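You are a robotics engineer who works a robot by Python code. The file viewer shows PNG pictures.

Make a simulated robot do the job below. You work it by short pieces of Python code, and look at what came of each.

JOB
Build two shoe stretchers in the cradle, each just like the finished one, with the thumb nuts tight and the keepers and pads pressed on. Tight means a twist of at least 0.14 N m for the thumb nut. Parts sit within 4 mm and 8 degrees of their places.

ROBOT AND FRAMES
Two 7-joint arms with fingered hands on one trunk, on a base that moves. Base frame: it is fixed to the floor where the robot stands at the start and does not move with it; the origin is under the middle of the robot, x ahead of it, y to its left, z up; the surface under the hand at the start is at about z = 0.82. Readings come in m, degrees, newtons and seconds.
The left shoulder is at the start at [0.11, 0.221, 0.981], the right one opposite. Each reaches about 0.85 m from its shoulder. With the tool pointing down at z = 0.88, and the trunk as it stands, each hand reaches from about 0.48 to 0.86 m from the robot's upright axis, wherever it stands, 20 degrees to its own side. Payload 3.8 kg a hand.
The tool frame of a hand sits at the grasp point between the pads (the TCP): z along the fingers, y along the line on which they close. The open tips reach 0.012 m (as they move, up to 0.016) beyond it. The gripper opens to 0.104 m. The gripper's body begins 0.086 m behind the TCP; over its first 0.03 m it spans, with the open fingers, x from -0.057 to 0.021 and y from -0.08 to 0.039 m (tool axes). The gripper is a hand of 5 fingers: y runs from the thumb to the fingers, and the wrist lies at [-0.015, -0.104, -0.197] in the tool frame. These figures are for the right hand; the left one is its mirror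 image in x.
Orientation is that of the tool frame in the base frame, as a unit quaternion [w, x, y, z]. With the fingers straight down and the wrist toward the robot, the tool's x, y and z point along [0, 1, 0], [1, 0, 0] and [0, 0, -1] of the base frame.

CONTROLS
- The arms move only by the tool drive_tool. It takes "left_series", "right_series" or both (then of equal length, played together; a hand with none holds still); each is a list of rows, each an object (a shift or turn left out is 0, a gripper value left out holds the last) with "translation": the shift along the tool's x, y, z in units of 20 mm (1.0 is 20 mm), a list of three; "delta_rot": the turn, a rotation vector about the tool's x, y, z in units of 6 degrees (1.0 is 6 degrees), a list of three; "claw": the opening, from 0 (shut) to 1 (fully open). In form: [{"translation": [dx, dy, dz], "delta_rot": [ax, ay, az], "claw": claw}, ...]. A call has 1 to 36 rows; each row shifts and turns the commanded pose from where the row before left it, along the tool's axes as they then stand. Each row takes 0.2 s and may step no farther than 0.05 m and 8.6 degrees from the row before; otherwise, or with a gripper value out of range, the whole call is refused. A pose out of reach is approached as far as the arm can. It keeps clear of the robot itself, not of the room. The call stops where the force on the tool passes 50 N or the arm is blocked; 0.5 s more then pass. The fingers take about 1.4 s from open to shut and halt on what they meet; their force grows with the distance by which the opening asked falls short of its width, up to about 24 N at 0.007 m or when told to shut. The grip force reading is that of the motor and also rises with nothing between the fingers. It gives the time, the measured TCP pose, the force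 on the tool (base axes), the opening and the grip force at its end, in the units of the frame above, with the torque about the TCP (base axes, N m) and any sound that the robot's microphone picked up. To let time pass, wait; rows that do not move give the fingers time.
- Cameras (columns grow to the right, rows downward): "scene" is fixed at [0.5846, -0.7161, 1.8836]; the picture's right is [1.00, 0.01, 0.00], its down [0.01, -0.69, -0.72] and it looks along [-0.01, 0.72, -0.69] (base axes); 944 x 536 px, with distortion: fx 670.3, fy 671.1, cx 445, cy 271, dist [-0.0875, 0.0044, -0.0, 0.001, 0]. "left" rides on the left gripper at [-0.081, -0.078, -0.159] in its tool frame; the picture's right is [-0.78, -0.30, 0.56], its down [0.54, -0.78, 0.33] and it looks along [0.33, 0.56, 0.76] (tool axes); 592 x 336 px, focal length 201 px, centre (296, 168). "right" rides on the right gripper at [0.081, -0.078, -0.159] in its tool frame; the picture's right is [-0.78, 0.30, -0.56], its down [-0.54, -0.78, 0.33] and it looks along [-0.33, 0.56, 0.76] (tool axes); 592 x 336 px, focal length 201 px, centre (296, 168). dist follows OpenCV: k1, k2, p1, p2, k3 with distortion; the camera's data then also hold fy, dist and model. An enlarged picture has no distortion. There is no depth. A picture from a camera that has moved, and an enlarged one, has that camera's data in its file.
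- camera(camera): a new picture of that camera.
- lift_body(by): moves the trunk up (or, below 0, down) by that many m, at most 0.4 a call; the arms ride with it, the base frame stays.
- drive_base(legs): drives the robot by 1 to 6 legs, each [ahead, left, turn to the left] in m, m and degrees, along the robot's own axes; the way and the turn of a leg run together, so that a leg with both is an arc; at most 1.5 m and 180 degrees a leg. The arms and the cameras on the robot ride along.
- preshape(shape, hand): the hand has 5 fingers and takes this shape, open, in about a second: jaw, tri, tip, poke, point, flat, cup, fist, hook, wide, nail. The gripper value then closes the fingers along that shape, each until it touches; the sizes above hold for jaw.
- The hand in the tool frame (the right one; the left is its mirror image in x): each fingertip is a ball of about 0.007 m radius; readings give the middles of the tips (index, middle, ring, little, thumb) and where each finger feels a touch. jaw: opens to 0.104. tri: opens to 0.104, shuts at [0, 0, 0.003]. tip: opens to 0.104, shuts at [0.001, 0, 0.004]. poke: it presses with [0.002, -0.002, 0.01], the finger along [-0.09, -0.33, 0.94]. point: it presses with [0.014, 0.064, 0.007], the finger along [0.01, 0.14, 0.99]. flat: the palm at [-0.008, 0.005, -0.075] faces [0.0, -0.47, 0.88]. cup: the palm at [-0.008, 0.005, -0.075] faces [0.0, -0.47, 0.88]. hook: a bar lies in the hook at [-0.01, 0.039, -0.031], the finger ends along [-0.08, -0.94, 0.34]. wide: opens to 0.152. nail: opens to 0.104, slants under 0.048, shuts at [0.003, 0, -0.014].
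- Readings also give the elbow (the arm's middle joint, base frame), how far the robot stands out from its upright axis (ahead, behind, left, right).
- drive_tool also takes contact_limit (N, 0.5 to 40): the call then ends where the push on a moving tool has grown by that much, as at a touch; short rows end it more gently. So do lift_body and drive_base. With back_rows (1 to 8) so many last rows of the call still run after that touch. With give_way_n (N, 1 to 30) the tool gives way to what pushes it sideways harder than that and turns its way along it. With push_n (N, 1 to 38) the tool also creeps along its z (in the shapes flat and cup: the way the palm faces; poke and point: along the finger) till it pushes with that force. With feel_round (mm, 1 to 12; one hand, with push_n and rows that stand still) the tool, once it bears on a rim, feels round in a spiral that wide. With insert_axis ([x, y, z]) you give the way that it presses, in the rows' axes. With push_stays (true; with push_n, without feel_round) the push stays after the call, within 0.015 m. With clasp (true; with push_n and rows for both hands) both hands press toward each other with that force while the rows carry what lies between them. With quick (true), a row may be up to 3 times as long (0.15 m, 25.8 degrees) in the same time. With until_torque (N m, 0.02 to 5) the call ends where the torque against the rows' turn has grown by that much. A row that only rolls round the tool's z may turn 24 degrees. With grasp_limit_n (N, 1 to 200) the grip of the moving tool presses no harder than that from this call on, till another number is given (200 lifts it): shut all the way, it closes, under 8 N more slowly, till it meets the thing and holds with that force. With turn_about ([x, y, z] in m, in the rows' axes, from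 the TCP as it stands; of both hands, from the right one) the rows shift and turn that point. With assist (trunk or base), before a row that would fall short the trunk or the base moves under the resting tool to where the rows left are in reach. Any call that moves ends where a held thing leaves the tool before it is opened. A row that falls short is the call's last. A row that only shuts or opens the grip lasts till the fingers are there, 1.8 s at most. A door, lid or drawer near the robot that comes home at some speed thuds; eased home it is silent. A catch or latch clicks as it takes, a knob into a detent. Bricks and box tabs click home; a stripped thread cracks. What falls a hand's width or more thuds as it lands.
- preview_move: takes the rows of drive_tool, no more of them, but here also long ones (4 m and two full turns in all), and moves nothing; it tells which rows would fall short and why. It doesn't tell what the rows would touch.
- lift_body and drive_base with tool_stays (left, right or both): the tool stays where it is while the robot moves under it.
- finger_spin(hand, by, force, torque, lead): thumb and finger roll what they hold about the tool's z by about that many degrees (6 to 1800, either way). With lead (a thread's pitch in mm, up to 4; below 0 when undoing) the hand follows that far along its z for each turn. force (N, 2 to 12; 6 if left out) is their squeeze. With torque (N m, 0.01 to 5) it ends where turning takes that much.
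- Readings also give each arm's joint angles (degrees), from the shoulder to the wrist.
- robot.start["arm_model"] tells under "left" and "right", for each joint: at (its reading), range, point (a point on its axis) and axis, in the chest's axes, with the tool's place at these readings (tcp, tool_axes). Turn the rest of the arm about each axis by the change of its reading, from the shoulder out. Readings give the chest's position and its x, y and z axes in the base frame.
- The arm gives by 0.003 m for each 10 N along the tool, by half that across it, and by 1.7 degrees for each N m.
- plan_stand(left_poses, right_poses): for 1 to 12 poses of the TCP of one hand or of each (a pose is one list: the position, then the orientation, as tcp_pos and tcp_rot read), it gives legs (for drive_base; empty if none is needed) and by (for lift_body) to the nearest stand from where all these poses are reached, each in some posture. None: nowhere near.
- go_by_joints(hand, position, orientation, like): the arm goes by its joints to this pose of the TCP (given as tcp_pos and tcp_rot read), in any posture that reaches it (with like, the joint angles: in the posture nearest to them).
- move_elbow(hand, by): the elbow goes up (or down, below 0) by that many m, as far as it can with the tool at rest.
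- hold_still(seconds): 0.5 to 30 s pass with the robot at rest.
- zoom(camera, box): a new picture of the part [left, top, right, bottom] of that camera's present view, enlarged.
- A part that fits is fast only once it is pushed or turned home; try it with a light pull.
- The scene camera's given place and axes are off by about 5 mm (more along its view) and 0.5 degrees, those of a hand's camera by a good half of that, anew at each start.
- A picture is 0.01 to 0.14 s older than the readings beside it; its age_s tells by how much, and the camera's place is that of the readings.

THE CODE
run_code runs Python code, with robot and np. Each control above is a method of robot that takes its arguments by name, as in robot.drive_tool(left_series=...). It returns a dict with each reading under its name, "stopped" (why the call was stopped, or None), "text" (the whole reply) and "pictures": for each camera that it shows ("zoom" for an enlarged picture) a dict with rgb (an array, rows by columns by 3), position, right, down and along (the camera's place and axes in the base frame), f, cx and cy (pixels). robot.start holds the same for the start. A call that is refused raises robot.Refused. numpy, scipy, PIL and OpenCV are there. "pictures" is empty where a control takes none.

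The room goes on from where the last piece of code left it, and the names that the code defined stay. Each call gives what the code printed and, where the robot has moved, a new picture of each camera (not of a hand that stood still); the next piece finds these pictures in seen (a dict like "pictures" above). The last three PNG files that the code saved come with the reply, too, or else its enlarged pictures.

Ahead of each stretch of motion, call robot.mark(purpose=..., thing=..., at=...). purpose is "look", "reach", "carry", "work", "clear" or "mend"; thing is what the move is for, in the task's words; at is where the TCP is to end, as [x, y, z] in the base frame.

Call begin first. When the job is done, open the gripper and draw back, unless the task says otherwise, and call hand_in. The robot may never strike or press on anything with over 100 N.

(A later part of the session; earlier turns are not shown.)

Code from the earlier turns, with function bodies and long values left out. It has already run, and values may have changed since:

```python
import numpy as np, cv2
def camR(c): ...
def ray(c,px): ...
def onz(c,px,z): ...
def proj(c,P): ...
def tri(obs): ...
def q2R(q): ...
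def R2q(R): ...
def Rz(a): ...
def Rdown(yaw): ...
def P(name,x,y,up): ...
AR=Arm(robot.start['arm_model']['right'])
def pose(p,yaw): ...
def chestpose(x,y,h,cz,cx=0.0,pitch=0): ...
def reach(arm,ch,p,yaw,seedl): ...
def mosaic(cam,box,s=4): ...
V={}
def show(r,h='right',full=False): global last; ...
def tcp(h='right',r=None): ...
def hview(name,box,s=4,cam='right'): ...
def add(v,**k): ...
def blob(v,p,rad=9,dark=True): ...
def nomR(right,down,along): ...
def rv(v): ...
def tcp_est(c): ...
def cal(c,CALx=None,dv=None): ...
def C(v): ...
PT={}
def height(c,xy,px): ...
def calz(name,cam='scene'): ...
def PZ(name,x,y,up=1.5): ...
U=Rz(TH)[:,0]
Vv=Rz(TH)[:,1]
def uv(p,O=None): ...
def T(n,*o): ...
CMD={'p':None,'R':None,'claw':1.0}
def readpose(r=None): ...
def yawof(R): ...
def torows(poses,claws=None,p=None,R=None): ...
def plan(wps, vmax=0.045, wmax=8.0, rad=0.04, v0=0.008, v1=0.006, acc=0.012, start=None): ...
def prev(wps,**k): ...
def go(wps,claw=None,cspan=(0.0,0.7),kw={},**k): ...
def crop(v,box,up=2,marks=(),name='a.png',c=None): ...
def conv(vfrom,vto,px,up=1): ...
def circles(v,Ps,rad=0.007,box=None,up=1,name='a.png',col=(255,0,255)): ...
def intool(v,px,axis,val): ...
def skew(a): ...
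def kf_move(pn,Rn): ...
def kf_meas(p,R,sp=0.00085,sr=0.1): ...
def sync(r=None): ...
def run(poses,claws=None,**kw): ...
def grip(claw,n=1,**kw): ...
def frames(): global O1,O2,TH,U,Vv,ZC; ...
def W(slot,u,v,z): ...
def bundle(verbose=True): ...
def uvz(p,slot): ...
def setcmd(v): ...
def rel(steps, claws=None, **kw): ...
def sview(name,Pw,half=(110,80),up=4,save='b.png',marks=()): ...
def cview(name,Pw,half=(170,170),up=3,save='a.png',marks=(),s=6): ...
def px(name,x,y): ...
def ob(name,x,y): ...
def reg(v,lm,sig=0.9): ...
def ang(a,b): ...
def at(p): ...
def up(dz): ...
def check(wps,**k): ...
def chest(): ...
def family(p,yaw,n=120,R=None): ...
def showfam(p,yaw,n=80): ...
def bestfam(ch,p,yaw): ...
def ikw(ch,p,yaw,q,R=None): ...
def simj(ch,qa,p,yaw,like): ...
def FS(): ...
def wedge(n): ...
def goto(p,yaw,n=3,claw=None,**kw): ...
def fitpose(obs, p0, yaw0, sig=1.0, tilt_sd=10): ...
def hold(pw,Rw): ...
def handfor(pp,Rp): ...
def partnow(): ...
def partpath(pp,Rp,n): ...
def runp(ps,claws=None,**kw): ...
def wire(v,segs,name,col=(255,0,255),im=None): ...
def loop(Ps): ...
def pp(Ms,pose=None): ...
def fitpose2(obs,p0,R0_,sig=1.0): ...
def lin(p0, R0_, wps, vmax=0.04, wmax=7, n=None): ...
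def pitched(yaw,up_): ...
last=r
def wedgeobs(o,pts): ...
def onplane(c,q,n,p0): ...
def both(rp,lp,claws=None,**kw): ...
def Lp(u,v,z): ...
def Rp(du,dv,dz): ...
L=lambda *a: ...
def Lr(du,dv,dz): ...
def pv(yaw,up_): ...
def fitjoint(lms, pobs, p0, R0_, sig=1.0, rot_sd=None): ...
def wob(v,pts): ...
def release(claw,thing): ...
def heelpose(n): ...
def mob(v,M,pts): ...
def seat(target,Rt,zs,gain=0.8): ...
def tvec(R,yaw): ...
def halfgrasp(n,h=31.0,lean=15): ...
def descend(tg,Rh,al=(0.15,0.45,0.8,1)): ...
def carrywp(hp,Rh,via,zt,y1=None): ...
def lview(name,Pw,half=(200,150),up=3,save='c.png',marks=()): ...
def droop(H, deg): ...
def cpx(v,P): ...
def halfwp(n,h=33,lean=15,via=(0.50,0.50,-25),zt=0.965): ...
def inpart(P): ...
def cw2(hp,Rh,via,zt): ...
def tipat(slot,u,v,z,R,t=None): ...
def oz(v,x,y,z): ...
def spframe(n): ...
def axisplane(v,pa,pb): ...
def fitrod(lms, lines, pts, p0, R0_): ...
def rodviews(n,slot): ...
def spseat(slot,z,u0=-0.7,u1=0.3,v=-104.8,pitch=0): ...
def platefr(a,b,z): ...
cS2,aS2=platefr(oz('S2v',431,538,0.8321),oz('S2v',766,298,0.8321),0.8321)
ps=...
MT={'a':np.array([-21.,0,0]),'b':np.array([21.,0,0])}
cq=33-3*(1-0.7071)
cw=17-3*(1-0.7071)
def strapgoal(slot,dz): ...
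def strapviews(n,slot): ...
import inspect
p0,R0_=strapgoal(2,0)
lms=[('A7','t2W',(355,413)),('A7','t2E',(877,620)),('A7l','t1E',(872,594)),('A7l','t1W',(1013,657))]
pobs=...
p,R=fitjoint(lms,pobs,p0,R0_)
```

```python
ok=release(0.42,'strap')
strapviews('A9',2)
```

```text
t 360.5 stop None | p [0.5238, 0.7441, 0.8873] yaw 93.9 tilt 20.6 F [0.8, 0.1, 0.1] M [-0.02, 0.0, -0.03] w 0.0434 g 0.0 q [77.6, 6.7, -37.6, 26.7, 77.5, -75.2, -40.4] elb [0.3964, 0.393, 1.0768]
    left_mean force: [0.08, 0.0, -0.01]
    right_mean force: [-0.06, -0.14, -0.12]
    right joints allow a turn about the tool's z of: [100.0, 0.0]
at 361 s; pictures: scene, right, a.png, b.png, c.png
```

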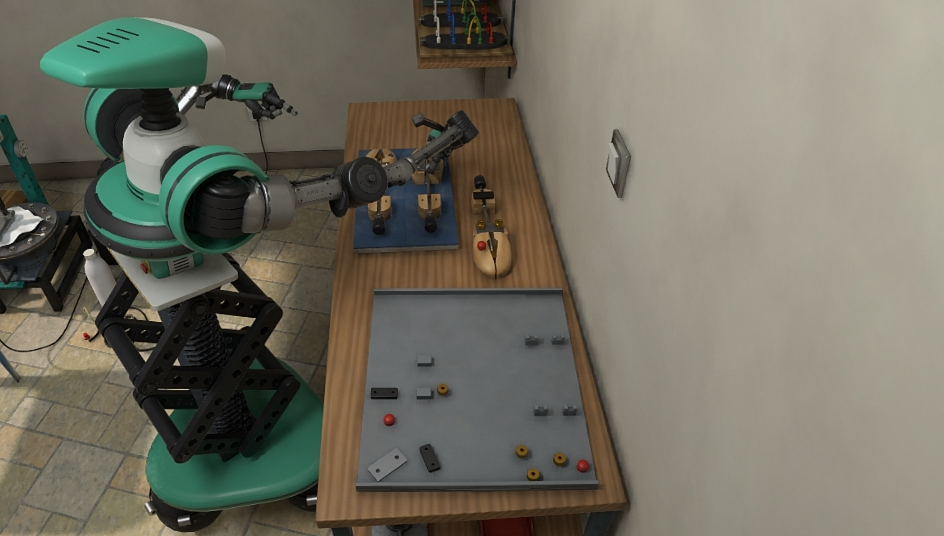

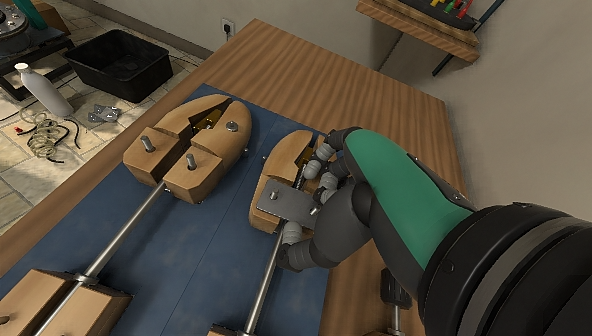

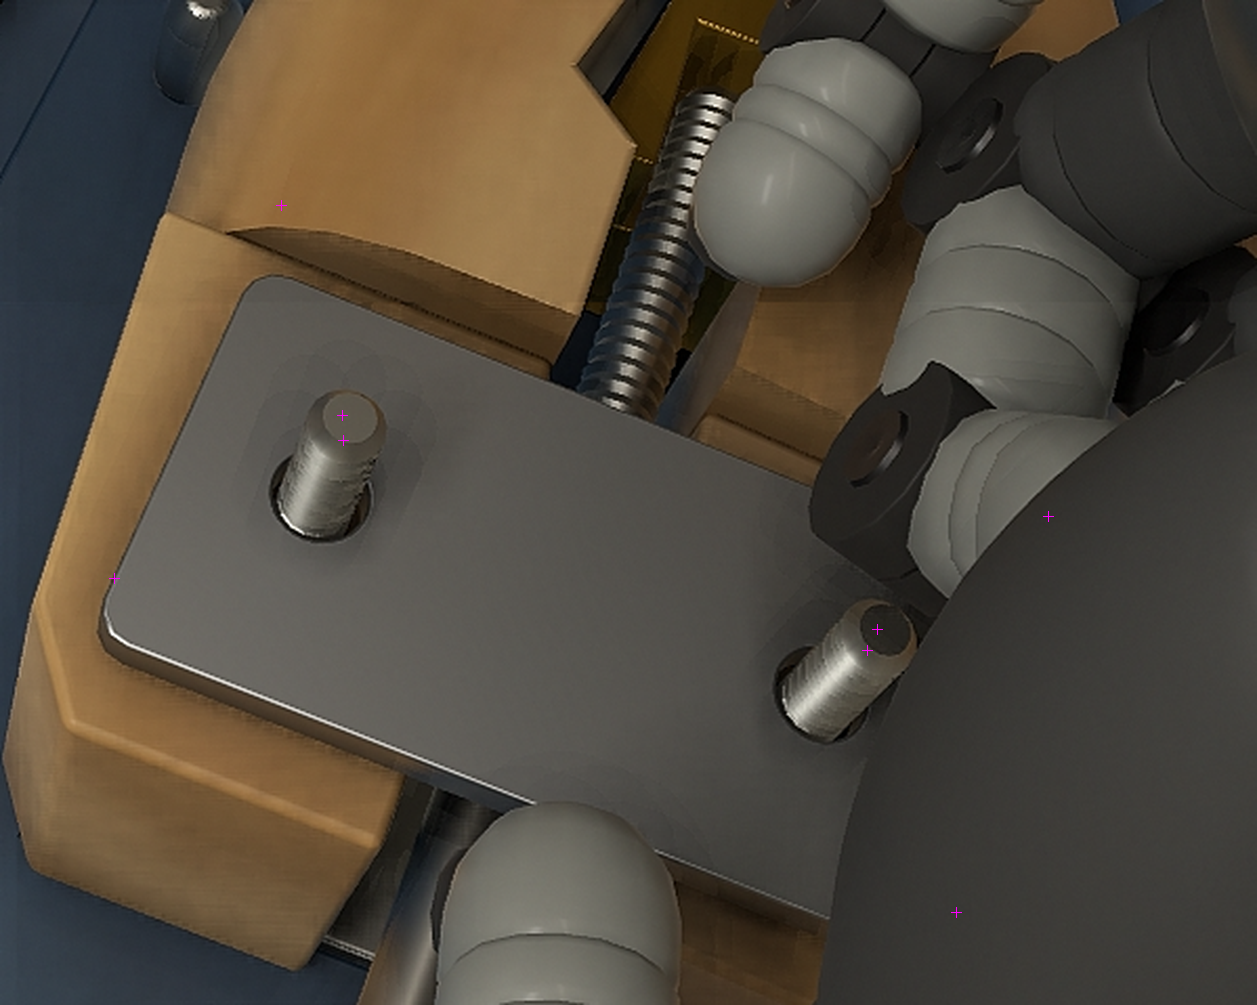

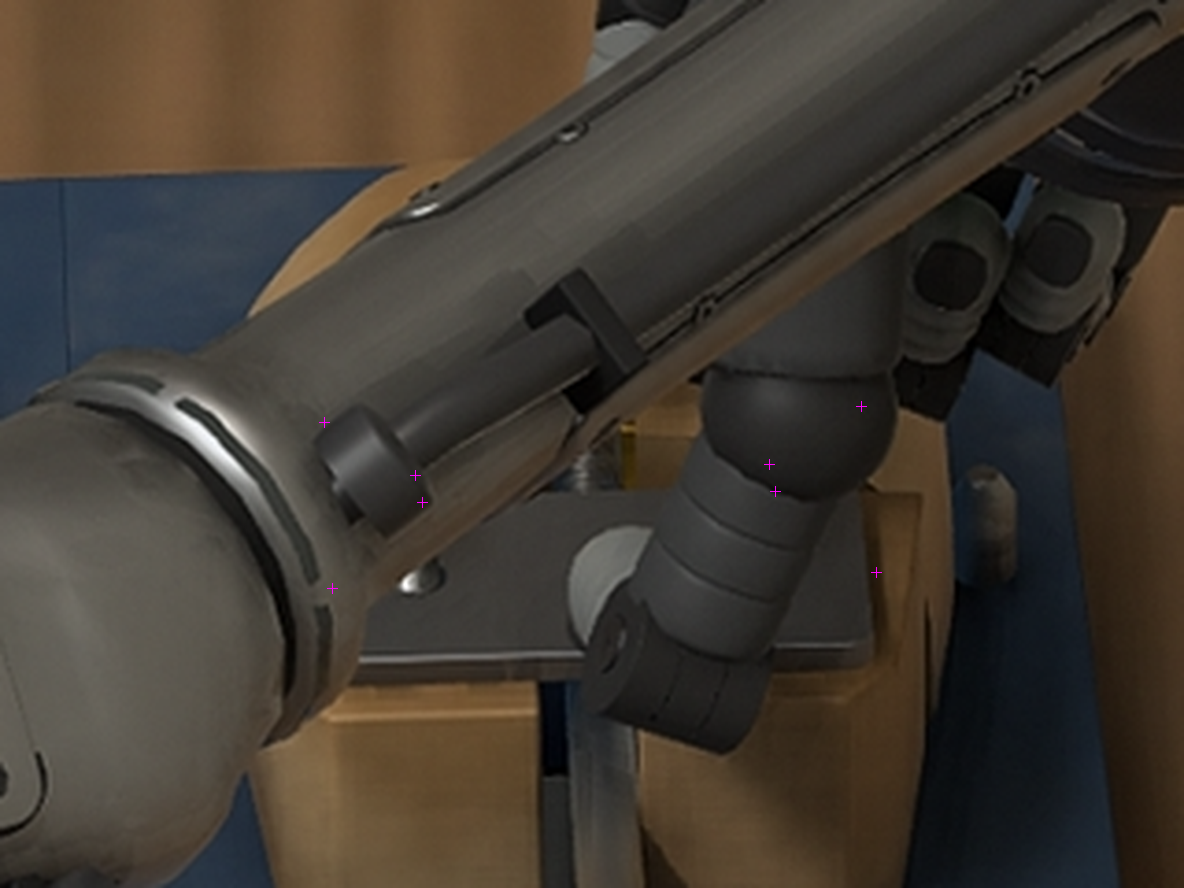

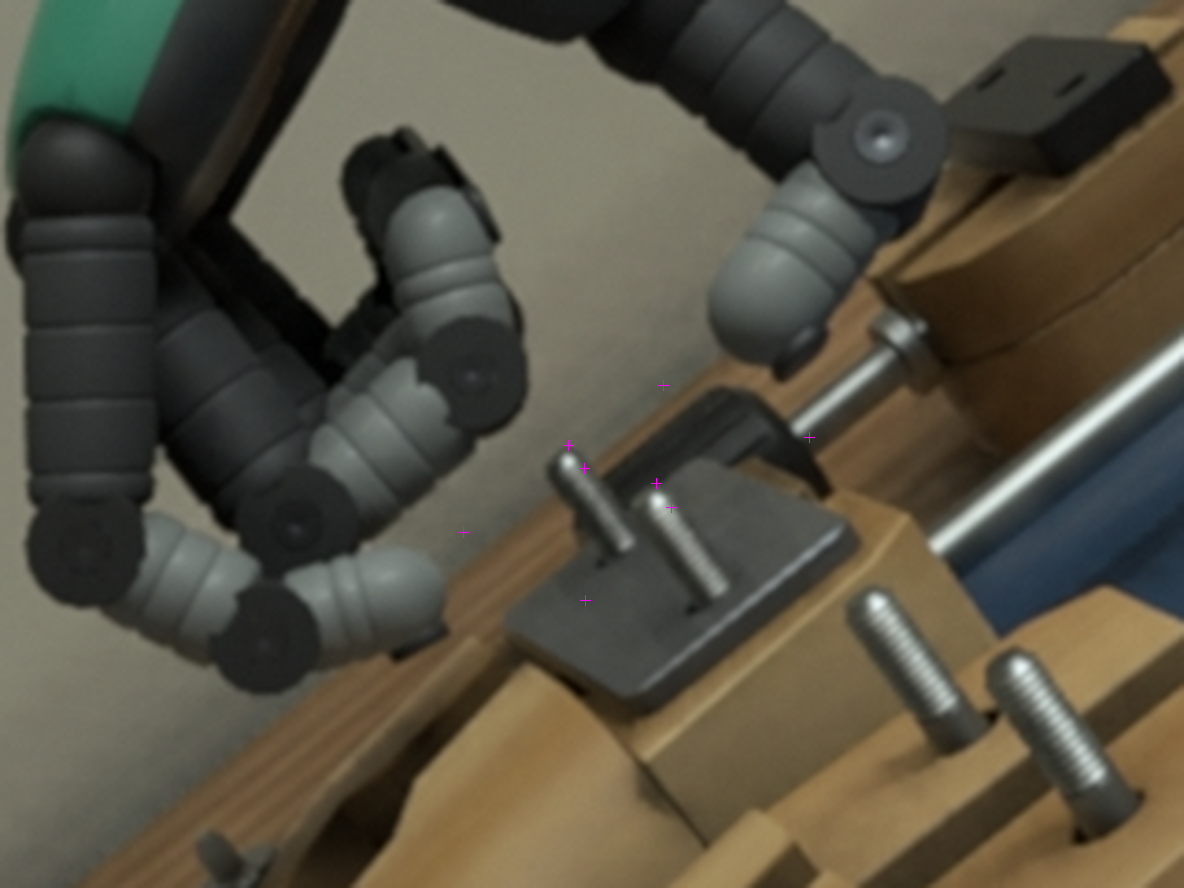

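```python
print(cS2,aS2,PT['s2a'],PT['s2b'])
sview('T1',np.array([0.49,-0.11,0.83]),(300,200),2,'a.png',marks=[PT['s2a'],PT['s2b'],PT['k2a'],PT['k2b']])
P=np.array([0.5,-0.14,0.83])
for k,v in V.items():
    try:
        c=C(k); q=proj(c,P)[0]; h,w=v['rgb'].shape[:2]
        d=np.linalg.norm(P-c['position']) if isinstance(c,dict) else 0
        if 0<q[0]<w and 0<q[1]<h and v['cam']!='scene' and (P-c['position'])@c['along']>0: print(k,v['cam'],q.round(0),round(d,3),round(c['f']),np.round(c['position'],2))
    except Exception as e: print(k,e); break
```

```text
[ 0.4766 -0.1025  0.8321] 40.71575104551488 [ 0.4926 -0.0888  0.8321] [ 0.4607 -0.1161  0.8321]
l1 left [1100.   84.] 0.748 602 [0.24 0.32 1.36]
g1 right [580. 394.] 0.287 1204 [ 0.67 -0.03  1.03]
g2 right [737. 470.] 0.287 1203 [ 0.67 -0.03  1.03]
g3 right [602. 468.] 0.321 1203 [ 0.67 -0.03  1.08]
g4 right [570. 426.] 0.282 1203 [ 0.67 -0.    1.01]
g5 right [561. 450.] 0.269 1203 [ 0.67 -0.01  0.99]
at 361 s; pictures: a.png
```

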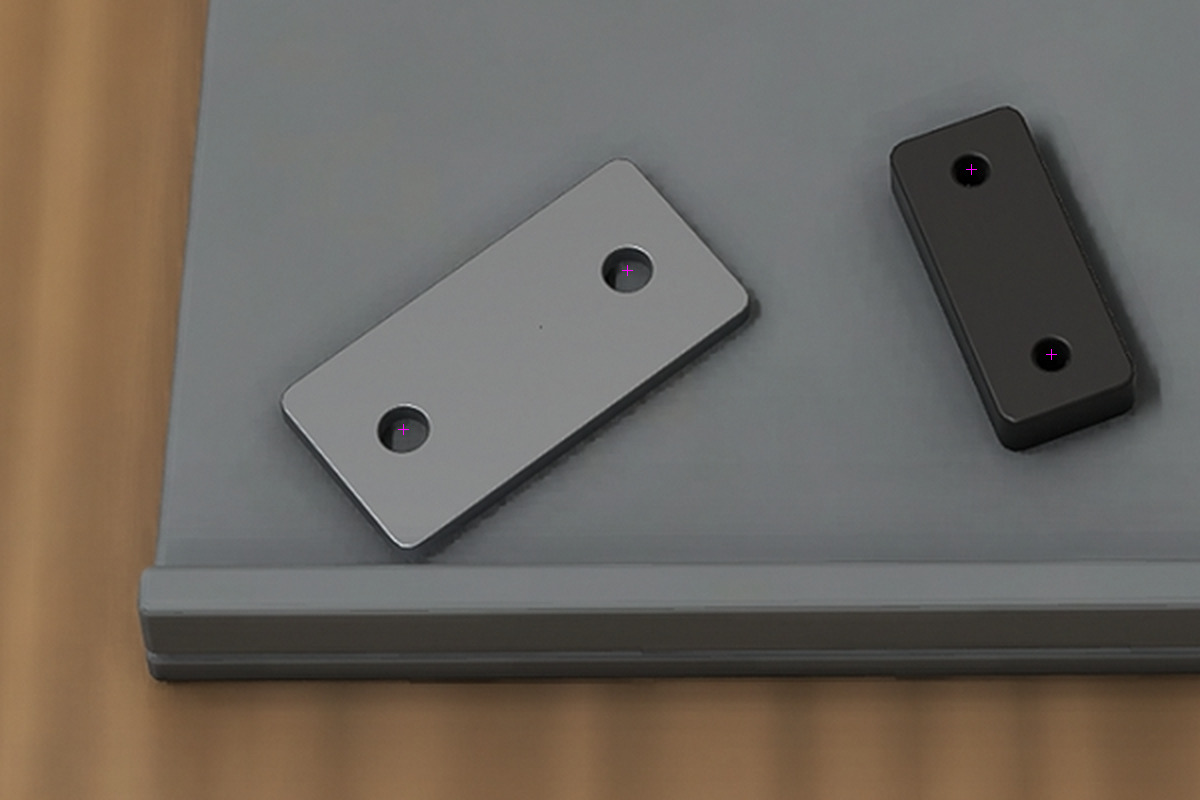

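```python
for x,y,z in [(600,654,0.8281),(600,677,0.8201),(600,606,0.8405),(600,563,0.8405),(1100,561,0.8405),(150,567,0.8405),(405,550,0.8321),(750,298,0.8321),(281,404,0.8321),(621,157,0.8321)]:
    print((x,y,z),oz('T1',*px('T1',x,y),z).round(4))
# finger joints in the tool frame, from the two hand cameras
for nm,a,b in [('DIP?',None,None)]: pass
r=last; print(r['right_fingertips'])
Rt=CMD['R']; 
c=C('A9l')
def onx(v,q,xt):
    c=C(v); p0=CMD['p']+Rt[:,0]*xt
    o=c['position']; d=oz(v,*px(v,*q),0.5)-o; t=((p0-o)@Rt[:,0])/(d@Rt[:,0]); return Rt.T@(o+t*d-CMD['p'])
for nm,q,xt in [('idx tip',(400,595),0.004),('idx DIP',(265,640),0.012),('idx DIP low',(290,690),0.008),('idx PIP',(85,545),0.012),('idx nail',(400,660),0.004),('idx nail2',(446,632),0.004),('th tip',(760,310),0.0),('th IP',(880,140),0.008),('th nail',(780,380),0.0),('th nail2',(828,330),0)]:
    print(nm,(onx('A9l',q,xt)*1000).round(1))
```

```text
(600, 654, 0.8281) [ 0.4704 -0.1073  0.8281]
(600, 677, 0.8201) [ 0.4697 -0.1046  0.8201]
(600, 606, 0.8405) [ 0.4714 -0.1105  0.8405]
(600, 563, 0.8405) [ 0.4711 -0.1069  0.8405]
(1100, 561, 0.8405) [ 0.5087 -0.1063  0.8405]
(150, 567, 0.8405) [ 0.4373 -0.1077  0.8405]
(405, 550, 0.8321) [ 0.4553 -0.1011  0.8321]
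(750, 298, 0.8321) [ 0.48   -0.0792  0.8321]
(281, 404, 0.8321) [ 0.4448 -0.0888  0.8321]
(621, 157, 0.8321) [ 0.4691 -0.067   0.8321]
[[0.0012, 0.0295, -0.0141], [-0.0085, -0.0043, -0.0481], [-0.0253, -0.0064, -0.0561], [-0.0367, -0.0072, -0.0639], [0.0003, -0.0304, -0.0133]]
idx tip [  4.   16.2 -63.9]
idx DIP [ 12.   21.5 -63.9]
idx DIP low [  8.   21.5 -62.8]
idx PIP [ 12.   24.3 -70.3]
idx nail [  4.   17.5 -62.1]
idx nail2 [  4.   15.7 -61.9]
th tip [ -0.    0.3 -64.7]
th IP [  8.   -5.1 -65. ]
th nail [  0.    1.2 -62.3]
th nail2 [  0.   -1.1 -62.7]
at 361 s; pictures: none, as the robot has not moved
```

```python
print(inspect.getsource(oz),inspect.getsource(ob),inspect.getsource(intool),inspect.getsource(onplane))
for x,y,z in [(600,654,0.8281),(600,677,0.8201),(600,606,0.8405),(600,563,0.8405),(1100,561,0.8405),(150,567,0.8405),(405,550,0.8321),(750,298,0.8321),(281,404,0.8321),(621,157,0.8321)]:
    print((x,y,z),oz('T1',x,y,z).round(4))
def onx(v,q,xt):
    c=C(v); p0=CMD['p']+Rt[:,0]*xt
    o=c['position']; d=oz(v,*q,0.5)-o; t=((p0-o)@Rt[:,0])/(d@Rt[:,0]); return Rt.T@(o+t*d-CMD['p'])
for nm,q,xt in [('idx tip',(400,595),0.001),('idx DIP',(265,640),0.009),('idx DIP low',(290,690),0.005),('idx PIP',(85,545),0.011),('idx nail',(400,660),0.001),('idx nail2',(446,632),0.001),('th tip',(760,310),0.0),('th IP',(880,140),0.008),('th nail',(780,380),0.0),('th nail2',(828,330),0)]:
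    print(nm,(onx('A9l',q,xt)*1000).round(1))
```

```text
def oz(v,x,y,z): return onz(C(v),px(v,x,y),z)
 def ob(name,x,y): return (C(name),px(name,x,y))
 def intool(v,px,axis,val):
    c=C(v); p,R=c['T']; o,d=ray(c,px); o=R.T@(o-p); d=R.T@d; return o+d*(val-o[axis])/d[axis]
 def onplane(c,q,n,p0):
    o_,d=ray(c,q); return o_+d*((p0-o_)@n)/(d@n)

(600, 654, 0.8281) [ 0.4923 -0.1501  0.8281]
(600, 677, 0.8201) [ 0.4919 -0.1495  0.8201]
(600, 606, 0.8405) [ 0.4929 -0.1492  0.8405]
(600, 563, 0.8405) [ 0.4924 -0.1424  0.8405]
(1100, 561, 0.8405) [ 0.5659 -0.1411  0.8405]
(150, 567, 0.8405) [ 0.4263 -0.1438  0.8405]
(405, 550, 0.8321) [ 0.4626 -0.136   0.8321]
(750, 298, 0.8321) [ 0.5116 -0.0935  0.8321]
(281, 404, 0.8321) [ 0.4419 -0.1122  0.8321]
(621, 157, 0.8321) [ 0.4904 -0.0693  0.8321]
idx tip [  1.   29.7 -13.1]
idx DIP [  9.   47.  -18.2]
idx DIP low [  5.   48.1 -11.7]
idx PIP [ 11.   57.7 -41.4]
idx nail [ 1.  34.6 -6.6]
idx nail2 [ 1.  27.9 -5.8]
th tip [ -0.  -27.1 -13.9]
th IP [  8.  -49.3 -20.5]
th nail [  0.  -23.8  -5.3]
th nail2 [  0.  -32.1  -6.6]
at 361 s; pictures: none, as the robot has not moved
```

```python
YS=-40
Rk=Rdown(YS); tS=cS2.copy(); tS[2]=0.821; tS=tS-Rk@np.array([-0.0012,0.0005,0]); print(tS)
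wp=[(CMD['p']+[0,0,0.05],94,tvec(CMD['R'],94)),(np.array([0.58,0.52,0.97]),62),(np.array([0.58,0.2,0.96]),10),(np.r_[tS[:2],0.91],YS),(np.r_[tS[:2],0.850],YS)]
print(check(wp,vmax=0.045),len(plan(wp)))
print(robot.preview_move(right_series=torows([(np.r_[tS[:2],0.820],Rk)]))['text'])
```

```text
[ 0.477  -0.1013  0.821 ]
True 25
every row is in reach
right fingertips at the last pose, as now bent (base frame): [[0.5, -0.119, 0.836], [0.469, -0.105, 0.87], [0.455, -0.116, 0.878], [0.448, -0.125, 0.887], [0.454, -0.081, 0.836]]
at 361 s; pictures: scene
```

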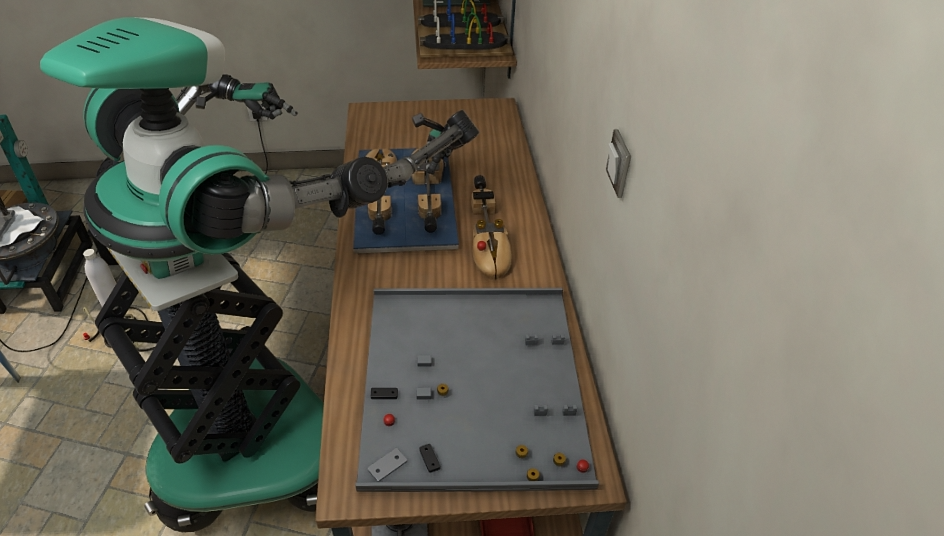

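```python
wp[-1]=(np.r_[tS[:2],0.838],YS)
robot.mark(purpose='reach',thing='second strap',at=at(tS))
r=go(wp,claw=0.36,cspan=(0.3,0.7))
print(r['right_fingertips'])
cview('B1',cS2,(330,260),1.9,'a.png',marks=[PT['s2a'],PT['s2b']]); sview('B1s',cS2,(260,180),2.3,'b.png',marks=[PT['s2a'],PT['s2b']])
```

```text
t 365.4 stop None | p [0.5285, 0.0495, 0.9366] yaw -14.8 tilt 0.4 F [0.2, 1.4, -0.2] M [0.01, -0.01, 0.02] w 0.0384 g 0.0 q [77.6, 146.6, -89.0, 134.5, 61.1, -48.6, 61.8] elb [0.1376, -0.0637, 1.234]
    right hand out of reach, approached as far as the arm can: row 20 (row 20: joint 2 at its end (1 is at the shoulder); short by 0.041 m and 6.0 degrees)
    right joints allow a turn about the tool's z of: [120.0, 0.0]
    read-cmd mm [ 51.5 150.8  98.6] deg [-0.04  0.36 25.21]
    FELL SHORT
[[0.0016, 0.0253, -0.0145], [-0.0085, -0.0044, -0.0466], [-0.0253, -0.0064, -0.0561], [-0.0369, -0.0085, -0.0617], [0.0006, -0.0276, -0.0147]]
at 365 s; pictures: scene, right, a.png, b.png
```

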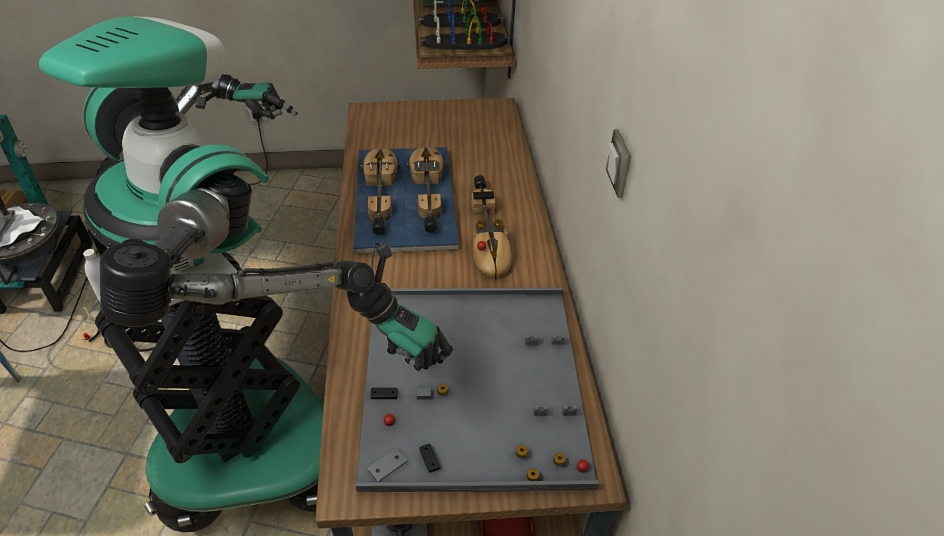

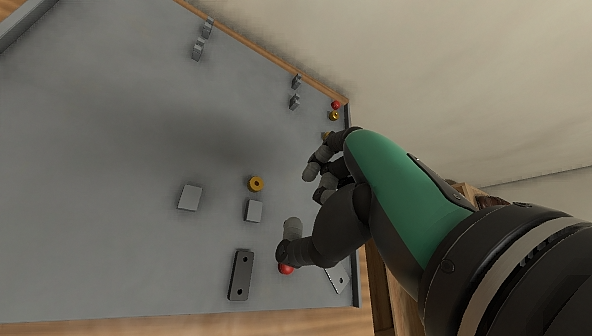

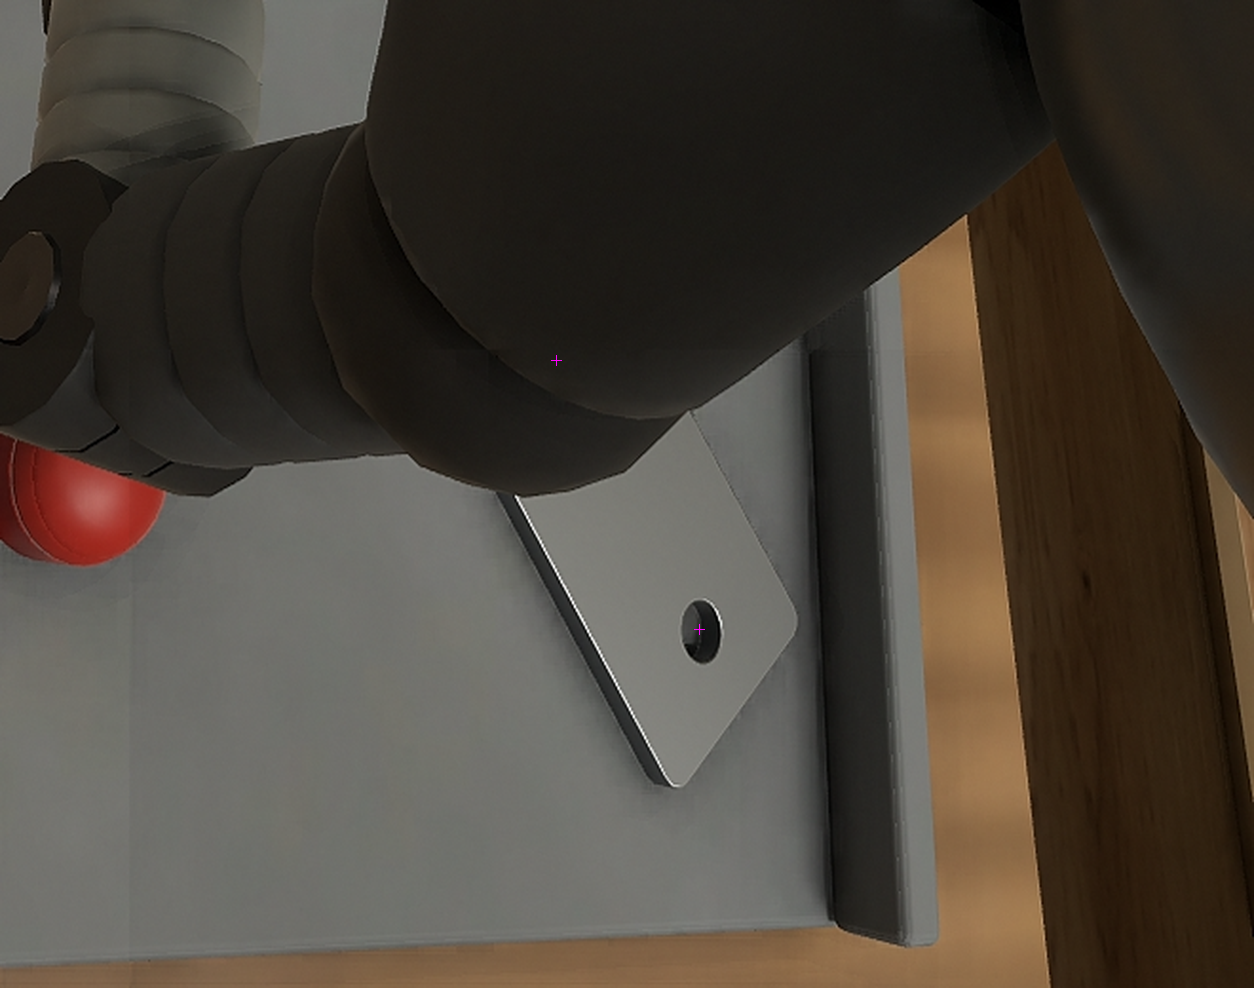

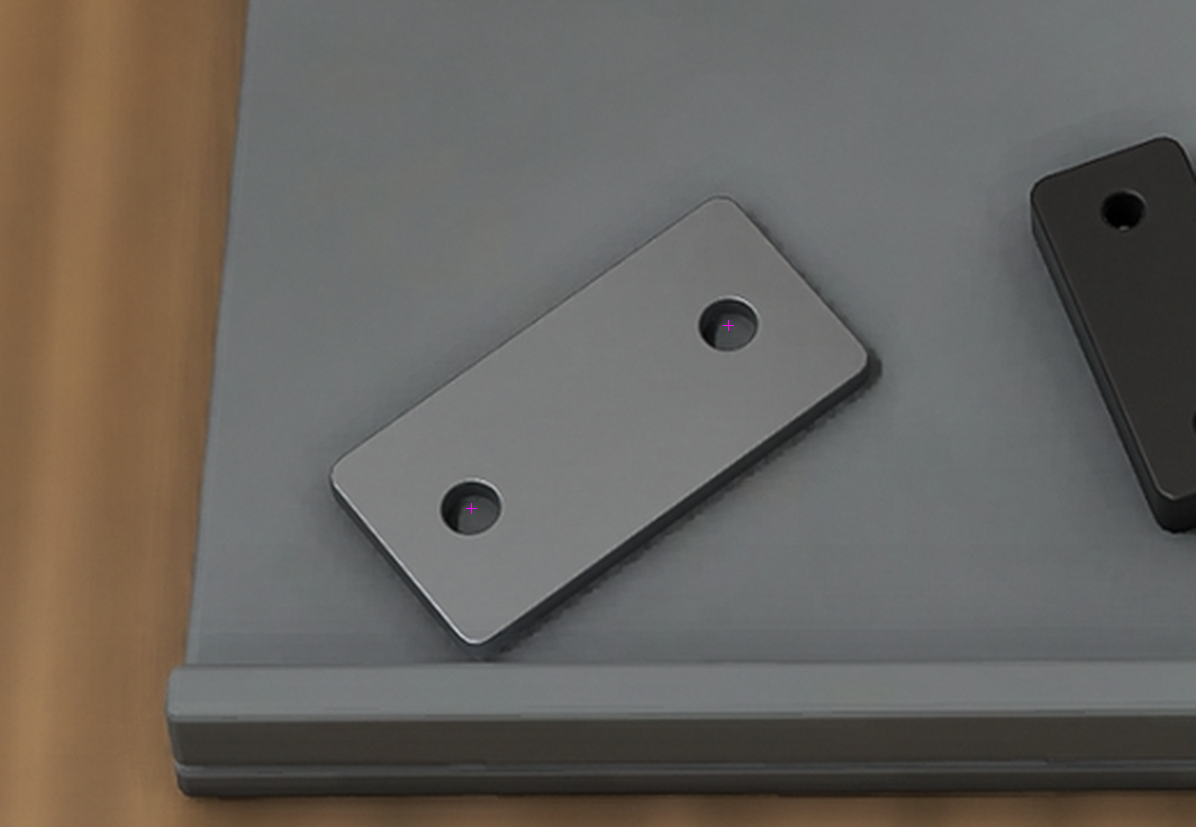

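```python
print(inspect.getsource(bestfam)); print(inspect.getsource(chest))
print([j['range'] for j in robot.start['arm_model']['right']['joints']] if 'joints' in robot.start['arm_model']['right'] else robot.start['arm_model']['right'].keys())
wp=[(np.r_[tS[:2],0.90],YS),(np.r_[tS[:2],0.838],YS)]
print(check(wp))
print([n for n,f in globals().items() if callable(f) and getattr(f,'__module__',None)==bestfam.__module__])
```

```text
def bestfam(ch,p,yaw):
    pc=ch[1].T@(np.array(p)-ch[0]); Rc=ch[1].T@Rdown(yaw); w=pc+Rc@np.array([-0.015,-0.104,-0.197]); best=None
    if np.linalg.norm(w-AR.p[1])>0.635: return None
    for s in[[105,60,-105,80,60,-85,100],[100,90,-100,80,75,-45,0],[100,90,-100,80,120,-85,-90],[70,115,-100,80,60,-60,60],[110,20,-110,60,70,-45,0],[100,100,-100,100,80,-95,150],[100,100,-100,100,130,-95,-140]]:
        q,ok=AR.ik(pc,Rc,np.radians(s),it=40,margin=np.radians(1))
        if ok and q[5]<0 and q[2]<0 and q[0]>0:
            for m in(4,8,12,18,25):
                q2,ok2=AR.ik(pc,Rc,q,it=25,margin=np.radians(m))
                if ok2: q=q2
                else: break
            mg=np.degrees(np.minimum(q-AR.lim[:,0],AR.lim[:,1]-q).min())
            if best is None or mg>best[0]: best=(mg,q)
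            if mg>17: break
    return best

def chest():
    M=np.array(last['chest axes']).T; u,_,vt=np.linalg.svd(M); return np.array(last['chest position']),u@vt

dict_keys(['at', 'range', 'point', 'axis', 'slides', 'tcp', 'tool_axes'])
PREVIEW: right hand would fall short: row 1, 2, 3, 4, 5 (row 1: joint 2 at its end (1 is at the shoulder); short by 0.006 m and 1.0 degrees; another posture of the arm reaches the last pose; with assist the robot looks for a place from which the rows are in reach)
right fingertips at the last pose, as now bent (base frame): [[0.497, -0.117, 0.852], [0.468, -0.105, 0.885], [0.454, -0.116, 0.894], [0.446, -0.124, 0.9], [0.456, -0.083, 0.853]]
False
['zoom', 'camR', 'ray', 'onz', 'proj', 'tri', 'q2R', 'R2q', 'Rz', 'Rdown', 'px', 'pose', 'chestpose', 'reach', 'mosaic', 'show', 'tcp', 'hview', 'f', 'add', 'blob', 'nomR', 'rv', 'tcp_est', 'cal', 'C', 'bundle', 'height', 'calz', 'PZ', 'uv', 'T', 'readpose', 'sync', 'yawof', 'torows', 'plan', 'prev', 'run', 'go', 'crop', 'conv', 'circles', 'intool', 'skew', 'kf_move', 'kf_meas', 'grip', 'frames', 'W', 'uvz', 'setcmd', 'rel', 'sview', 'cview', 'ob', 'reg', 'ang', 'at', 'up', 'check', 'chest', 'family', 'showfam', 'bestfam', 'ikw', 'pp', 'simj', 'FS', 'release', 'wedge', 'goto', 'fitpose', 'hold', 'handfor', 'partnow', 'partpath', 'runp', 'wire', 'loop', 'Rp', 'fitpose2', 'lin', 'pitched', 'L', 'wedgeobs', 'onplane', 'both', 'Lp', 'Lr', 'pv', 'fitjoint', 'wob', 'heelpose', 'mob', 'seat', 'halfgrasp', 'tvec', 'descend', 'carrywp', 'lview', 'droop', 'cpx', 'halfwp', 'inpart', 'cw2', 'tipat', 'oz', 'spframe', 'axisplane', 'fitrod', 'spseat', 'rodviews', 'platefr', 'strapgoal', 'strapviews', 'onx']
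at 365 s; pictures: scene
```

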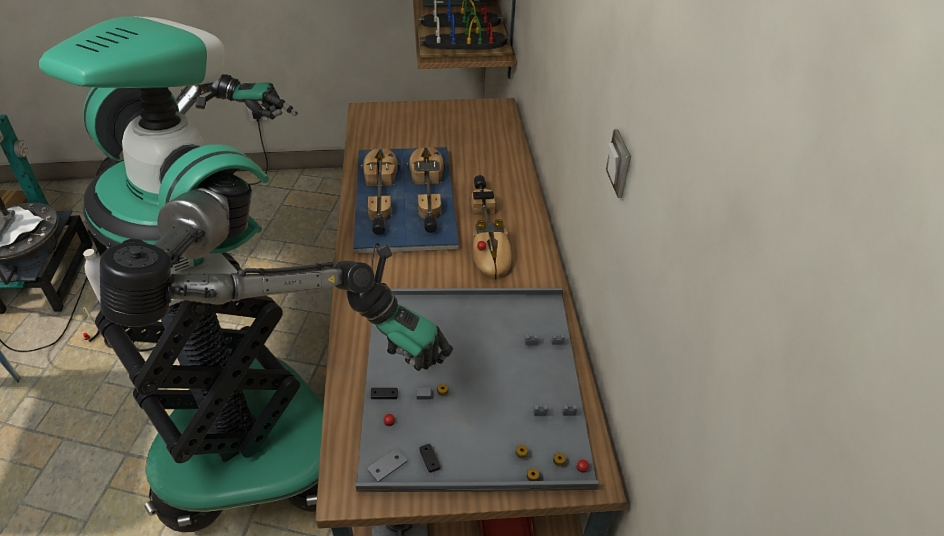

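```python
print(np.degrees(AR.lim).round(0).T)
ch=chest(); print(ch[0])
def allsol(ch,p,R,n=60,seed=0):
    rng=np.random.default_rng(seed); pc=ch[1].T@(np.array(p)-ch[0]); Rc=ch[1].T@R; out=[]
    for i in range(n):
        q0=rng.uniform(AR.lim[:,0],AR.lim[:,1]); q,ok=AR.ik(pc,Rc,q0,it=60,margin=np.radians(2))
        if ok: out.append(np.degrees(q))
    return np.array(out)
S=allsol(ch,np.r_[tS[:2],0.821],Rk)
for q in S[np.argsort(S[:,0])]: print(q.round(0), round(min((q-np.degrees(AR.lim[:,0])).min(),(np.degrees(AR.lim[:,1])-q).min())))
for y in (-49,-40,-30,-20):
    b=bestfam(ch,np.r_[tS[:2],0.821],y); print(y,None if b is None else (round(b[0]),np.degrees(b[1]).round(0)))
```

```text
[[ -66.  -23. -147.    2. -164. -115. -172.]
 [ 170.  147.  147.  144.  164.  115.  172.]]
[-0.0036  0.3548  1.1639]
[-64.  17.  67. 119.  37. -59.  52.] 2
[ -58.   15.   68.  119. -144.   62. -132.] 8
[-53.  13.  70. 119.  34. -65.  43.] 13
[-44. 137. -72. 119. 141.  42.  62.] 10
[ -41.    9.   73.  119. -150.   71. -147.] 14
[-40.   9.  74. 119.  30. -72.  32.] 25
[-21.   5.  81. 119.  21. -79.  16.] 25
[ -14.    4.   84.  119. -162.   81. -170.] 2
[ -11.  132.  -85.  119.  -30.  -30. -148.] 15
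[  3. 132. -91. 119. 159.  26.  15.] 5
[  4.   3.  91. 119.   8. -85.  -6.] 25
[  7.   3.  93. 119.   6. -86.  -9.] 25
[  27.  133. -101.  119.   -0.  -23.  161.] 11
[  44.  136. -107.  119.   17.  -25.  133.] 11
[  45.  137. -108.  119. -162.   25.  -49.] 2
[  47.  137. -108.  119.   20.  -26.  129.] 10
[ 50.  12. 109. 119. 162.  82. 132.] 2
[  54.  139. -110.  119.   26.  -28.  118.] 8
[  57.  140. -111.  119. -152.   29.  -66.] 7
[  59.  140. -112.  119.   29.  -29.  111.] 7
[  60.  141. -112.  119.   29.  -29.  110.] 6
[  61.  141. -112.  119. -150.   30.  -71.] 6
[  62.  141. -112.  119.   31.  -31.  107.] 6
[ 63.  16. 112. 119. 156.  77. 121.] 8
[  65.  142. -113.  119. -148.   31.  -76.] 5
[  66.  143. -113.  119.   33.  -32.  102.] 4
[  69.  144. -113.  119.   34.  -33.   99.] 3
[  69.  144. -114.  119. -146.   33.  -81.] 3
[  70.  144. -114.  119.   35.  -34.   98.] 3
[  70.  144. -114.  119.   35.  -34.   98.] 3
[ 71.  20. 114. 119. -28. -74. -67.] 25
[ 72.  20. 114. 119. 152.  73. 112.] 12
[  72.  145. -114.  119.   36.  -35.   95.] 2
[ 75.  21. 114. 119. 150.  72. 110.] 14
[ 79.  23. 115. 119. 149.  70. 107.] 15
[ 79.  23. 115. 119. 149.  70. 106.] 15
[116.  38. 113. 119. 141.  52.  77.] 23
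[ 138.   44.  107.  119.  -39.  -41. -120.] 25
[144.  45. 105. 119. 142.  39.  55.] 22
[ 149.   46.  103.  119.  -37.  -37. -129.] 21
[ 168.   48.   95.  119.  -30.  -30. -147.] 2
[ 168.   48.   95.  119.  -30.  -30. -147.] 2
-49 (12, array([  42.,  135., -104.,  120.,   27.,  -31.,  134.]))
-40 (12, array([  37.,  135., -105.,  119.,   11.,  -24.,  144.]))
-30 (13, array([   6.,  131.,  -95.,  117.,  -39.,  -28., -159.]))
-20 (17, array([   4.,  130.,  -97.,  115.,  -56.,  -32., -150.]))
at 365 s; pictures: none, as the robot has not moved
```

```python
def simpath(q,poses,mg=3):
    out=[]; q=np.radians(q)
    for p,R in poses:
        q,ok=AR.ik(ch[1].T@(np.array(p)-ch[0]),ch[1].T@R,q,it=40,margin=np.radians(mg)); out.append((np.degrees(q).round(0),ok))
    return out
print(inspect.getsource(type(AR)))
g,Rg=strapgoal(1,0)
wpc=[(np.r_[tS[:2],0.90],YS),(np.array([0.58,0.2,0.95]),10),(np.array([0.52,0.55,0.95]),75),(np.r_[g[:2],0.93],94),(np.r_[g[:2],0.89],94)]
ps=plan(wpc,start=(tS,Rk))
for q0 in ([40,135,-105,119,15,-25,140],[57,140,-111,119,28,-29,113]):
    o=simpath(q0,ps)
    for x in o[::3]+[o[-1]]: print(x)
    print()
```

```text
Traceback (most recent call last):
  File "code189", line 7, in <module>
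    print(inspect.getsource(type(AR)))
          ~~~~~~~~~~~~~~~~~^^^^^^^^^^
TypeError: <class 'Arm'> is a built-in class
at 365 s; pictures: none, as the robot has not moved
```

```python
print([a for a in dir(AR) if not a.startswith('__')])
g,Rg=strapgoal(1,0)
wpc=[(np.r_[tS[:2],0.90],YS),(np.array([0.58,0.2,0.95]),10),(np.array([0.52,0.55,0.95]),75),(np.r_[g[:2],0.93],94),(np.r_[g[:2],0.89],94)]
ps=plan(wpc,start=(tS,Rk))
for q0 in ([40,135,-105,119,15,-25,140],[57,140,-111,119,28,-29,113]):
    o=simpath(q0,ps)
    for x in o[::3]+[o[-1]]: print(x)
    print()
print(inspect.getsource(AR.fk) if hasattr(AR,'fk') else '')
```

```text
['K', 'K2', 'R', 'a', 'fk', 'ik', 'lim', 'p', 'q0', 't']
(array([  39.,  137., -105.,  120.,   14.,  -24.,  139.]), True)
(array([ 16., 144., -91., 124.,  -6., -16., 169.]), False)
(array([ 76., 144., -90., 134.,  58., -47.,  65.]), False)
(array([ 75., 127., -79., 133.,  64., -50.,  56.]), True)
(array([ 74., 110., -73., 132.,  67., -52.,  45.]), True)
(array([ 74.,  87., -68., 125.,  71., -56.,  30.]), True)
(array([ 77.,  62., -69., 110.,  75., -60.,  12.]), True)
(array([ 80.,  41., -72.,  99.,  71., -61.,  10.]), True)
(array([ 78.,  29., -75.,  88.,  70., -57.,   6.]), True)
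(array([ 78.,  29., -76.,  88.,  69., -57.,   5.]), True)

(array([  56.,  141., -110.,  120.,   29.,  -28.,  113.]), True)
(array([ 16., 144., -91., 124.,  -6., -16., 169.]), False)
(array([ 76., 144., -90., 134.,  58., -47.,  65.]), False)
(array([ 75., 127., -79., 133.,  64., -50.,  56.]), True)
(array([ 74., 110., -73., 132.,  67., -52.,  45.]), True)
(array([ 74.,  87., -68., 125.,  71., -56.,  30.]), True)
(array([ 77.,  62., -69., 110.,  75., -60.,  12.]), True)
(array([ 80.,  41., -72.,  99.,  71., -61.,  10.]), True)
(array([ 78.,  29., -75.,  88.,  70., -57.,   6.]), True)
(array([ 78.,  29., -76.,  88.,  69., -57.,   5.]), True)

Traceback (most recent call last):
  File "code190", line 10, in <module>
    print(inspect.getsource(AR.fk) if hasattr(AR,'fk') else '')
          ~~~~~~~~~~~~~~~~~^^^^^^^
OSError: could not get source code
at 365 s; pictures: none, as the robot has not moved
```

```python
print('shoulder',ch[0]+ch[1]@AR.p[1], ch[1].round(3)); print([ (k,last[k]) for k in last if 'robot' in k or 'stands' in k or 'trunk' in k])
B0=np.array([-0.0104,0.3507]); H0=41.9
def stand(dx,dy,dh,dz=0):
    Q=Rz(dh); c=np.r_[B0,0]; return (Q@(ch[0]-c)+c+[dx,dy,dz],Q@ch[1])
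tasks={'S2':([0.477,-0.101,0.821],[-40]),'S2h':([0.48,-0.09,0.89],[-40]),'mid':([0.53,0.05,0.92],[-10]),'K2':([0.551,-0.09,0.838],[23]),'K1':([0.46,0.05,0.838],[91]),'K1h':([0.47,0.06,0.90],[91]),
 'n3':([0.782,-0.094,0.842],[-20,0,20]),'pad2':([0.825,-0.11,0.84],[-30,-15,0]),'pad1':([0.475,-0.015,0.84],[0,30]),
 'st1':(list(g),[94]),'k2':([0.533,0.61,0.88],[94]),'k1':([0.408,0.601,0.88],[94]),'nut2E':(list(PT['t2E']),[55]),'nut1W':(list(PT['t1W']),[55]),'pp2':([0.546,0.811,0.89],[50,65]),'pp1':([0.421,0.802,0.89],[65])}
import time; t0=time.time()
for st in [(0,0,0,0),(0,0,-12,0),(0,0,-20,0),(0.0,0.05,-20,0),(0,0.04,-12,0),(0,0,0,0.05),(0,0.03,-12,0.05)]:
    c_=stand(*st); o={}
    for k,(p,ys) in tasks.items():
        b=[bestfam(c_,p,y) for y in ys]; b=[x[0] for x in b if x is not None]; o[k]=round(max(b)) if b else None
    print(st,o,round(time.time()-t0))
```

```text
shoulder [0.1735 0.2166 1.1589] [[ 0.737 -0.669  0.096]
 [ 0.663  0.744  0.086]
 [-0.129 -0.     0.992]]
[('trunk travel left (down, up)', [-0.235, 0.221]), ('robot x, y, heading', [-0.0103, 0.3508, 41.9]), ('stands out', [0.464, 0.39, 0.497, 0.641])]
(0, 0, 0, 0) {'S2': 12, 'S2h': 1, 'mid': 1, 'K2': 12, 'K1': 12, 'K1h': 10, 'n3': 25, 'pad2': None, 'pad1': 4, 'st1': 42, 'k2': 40, 'k1': 30, 'nut2E': 45, 'nut1W': 43, 'pp2': 30, 'pp1': 37} 1
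(0, 0, -12, 0) {'S2': 18, 'S2h': 11, 'mid': 13, 'K2': 25, 'K1': 27, 'K1h': 26, 'n3': 36, 'pad2': None, 'pad1': 16, 'st1': 33, 'k2': 45, 'k1': 37, 'nut2E': 25, 'nut1W': 30, 'pp2': None, 'pp1': 17} 2
(0, 0, -20, 0) {'S2': 25, 'S2h': 20, 'mid': 17, 'K2': 37, 'K1': 32, 'K1h': 39, 'n3': 19, 'pad2': None, 'pad1': 26, 'st1': 21, 'k2': 39, 'k1': 39, 'nut2E': 3, 'nut1W': 19, 'pp2': None, 'pp1': 1} 2
(0.0, 0.05, -20, 0) {'S2': 25, 'S2h': 19, 'mid': 21, 'K2': 38, 'K1': 31, 'K1h': 36, 'n3': None, 'pad2': None, 'pad1': 25, 'st1': 31, 'k2': 45, 'k1': 37, 'nut2E': 23, 'nut1W': 29, 'pp2': None, 'pp1': 17} 2
(0, 0.04, -12, 0) {'S2': 18, 'S2h': 10, 'mid': 17, 'K2': 25, 'K1': 26, 'K1h': 25, 'n3': None, 'pad2': None, 'pad1': 16, 'st1': 41, 'k2': 43, 'k1': 35, 'nut2E': 35, 'nut1W': 37, 'pp2': 14, 'pp1': 26} 3
(0, 0, 0, 0.05) {'S2': 18, 'S2h': 8, 'mid': 8, 'K2': 16, 'K1': 18, 'K1h': 12, 'n3': 25, 'pad2': None, 'pad1': 12, 'st1': 37, 'k2': 35, 'k1': 29, 'nut2E': 42, 'nut1W': 39, 'pp2': 27, 'pp1': 35} 4
(0, 0.03, -12, 0.05) {'S2': 25, 'S2h': 15, 'mid': 18, 'K2': 27, 'K1': 26, 'K1h': 27, 'n3': None, 'pad2': None, 'pad1': 18, 'st1': 37, 'k2': 40, 'k1': 29, 'nut2E': 31, 'nut1W': 34, 'pp2': None, 'pp1': 22} 4
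at 365 s; pictures: none, as the robot has not moved
```

```python
robot.mark(purpose='reach',thing='second strap',at=at(tS))
r=robot.drive_base(legs=[[0,0,-13]]); show(r); sync(r); CMD['yaw']=yawof(CMD['R']); print(r['robot x, y, heading'],r['left_tcp_pos'])
wp=[(np.r_[tS[:2],0.885],YS),(np.r_[tS[:2],0.838],YS)]
print(check(wp))
```

```text
t 366.6 stop None | p [0.4476, -0.0638, 0.9349] yaw -27.9 tilt 0.3 F [-0.6, -0.4, -0.8] M [-0.01, 0.01, 0.03] w 0.0384 g 0.1 q [77.5, 146.6, -89.0, 134.5, 61.2, -48.5, 61.8] elb [0.0413, -0.0872, 1.2345]
[-0.0098, 0.3508, 29.3] [0.2333, 0.7969, 0.9581]
True
at 367 s; pictures: scene, right, left
```

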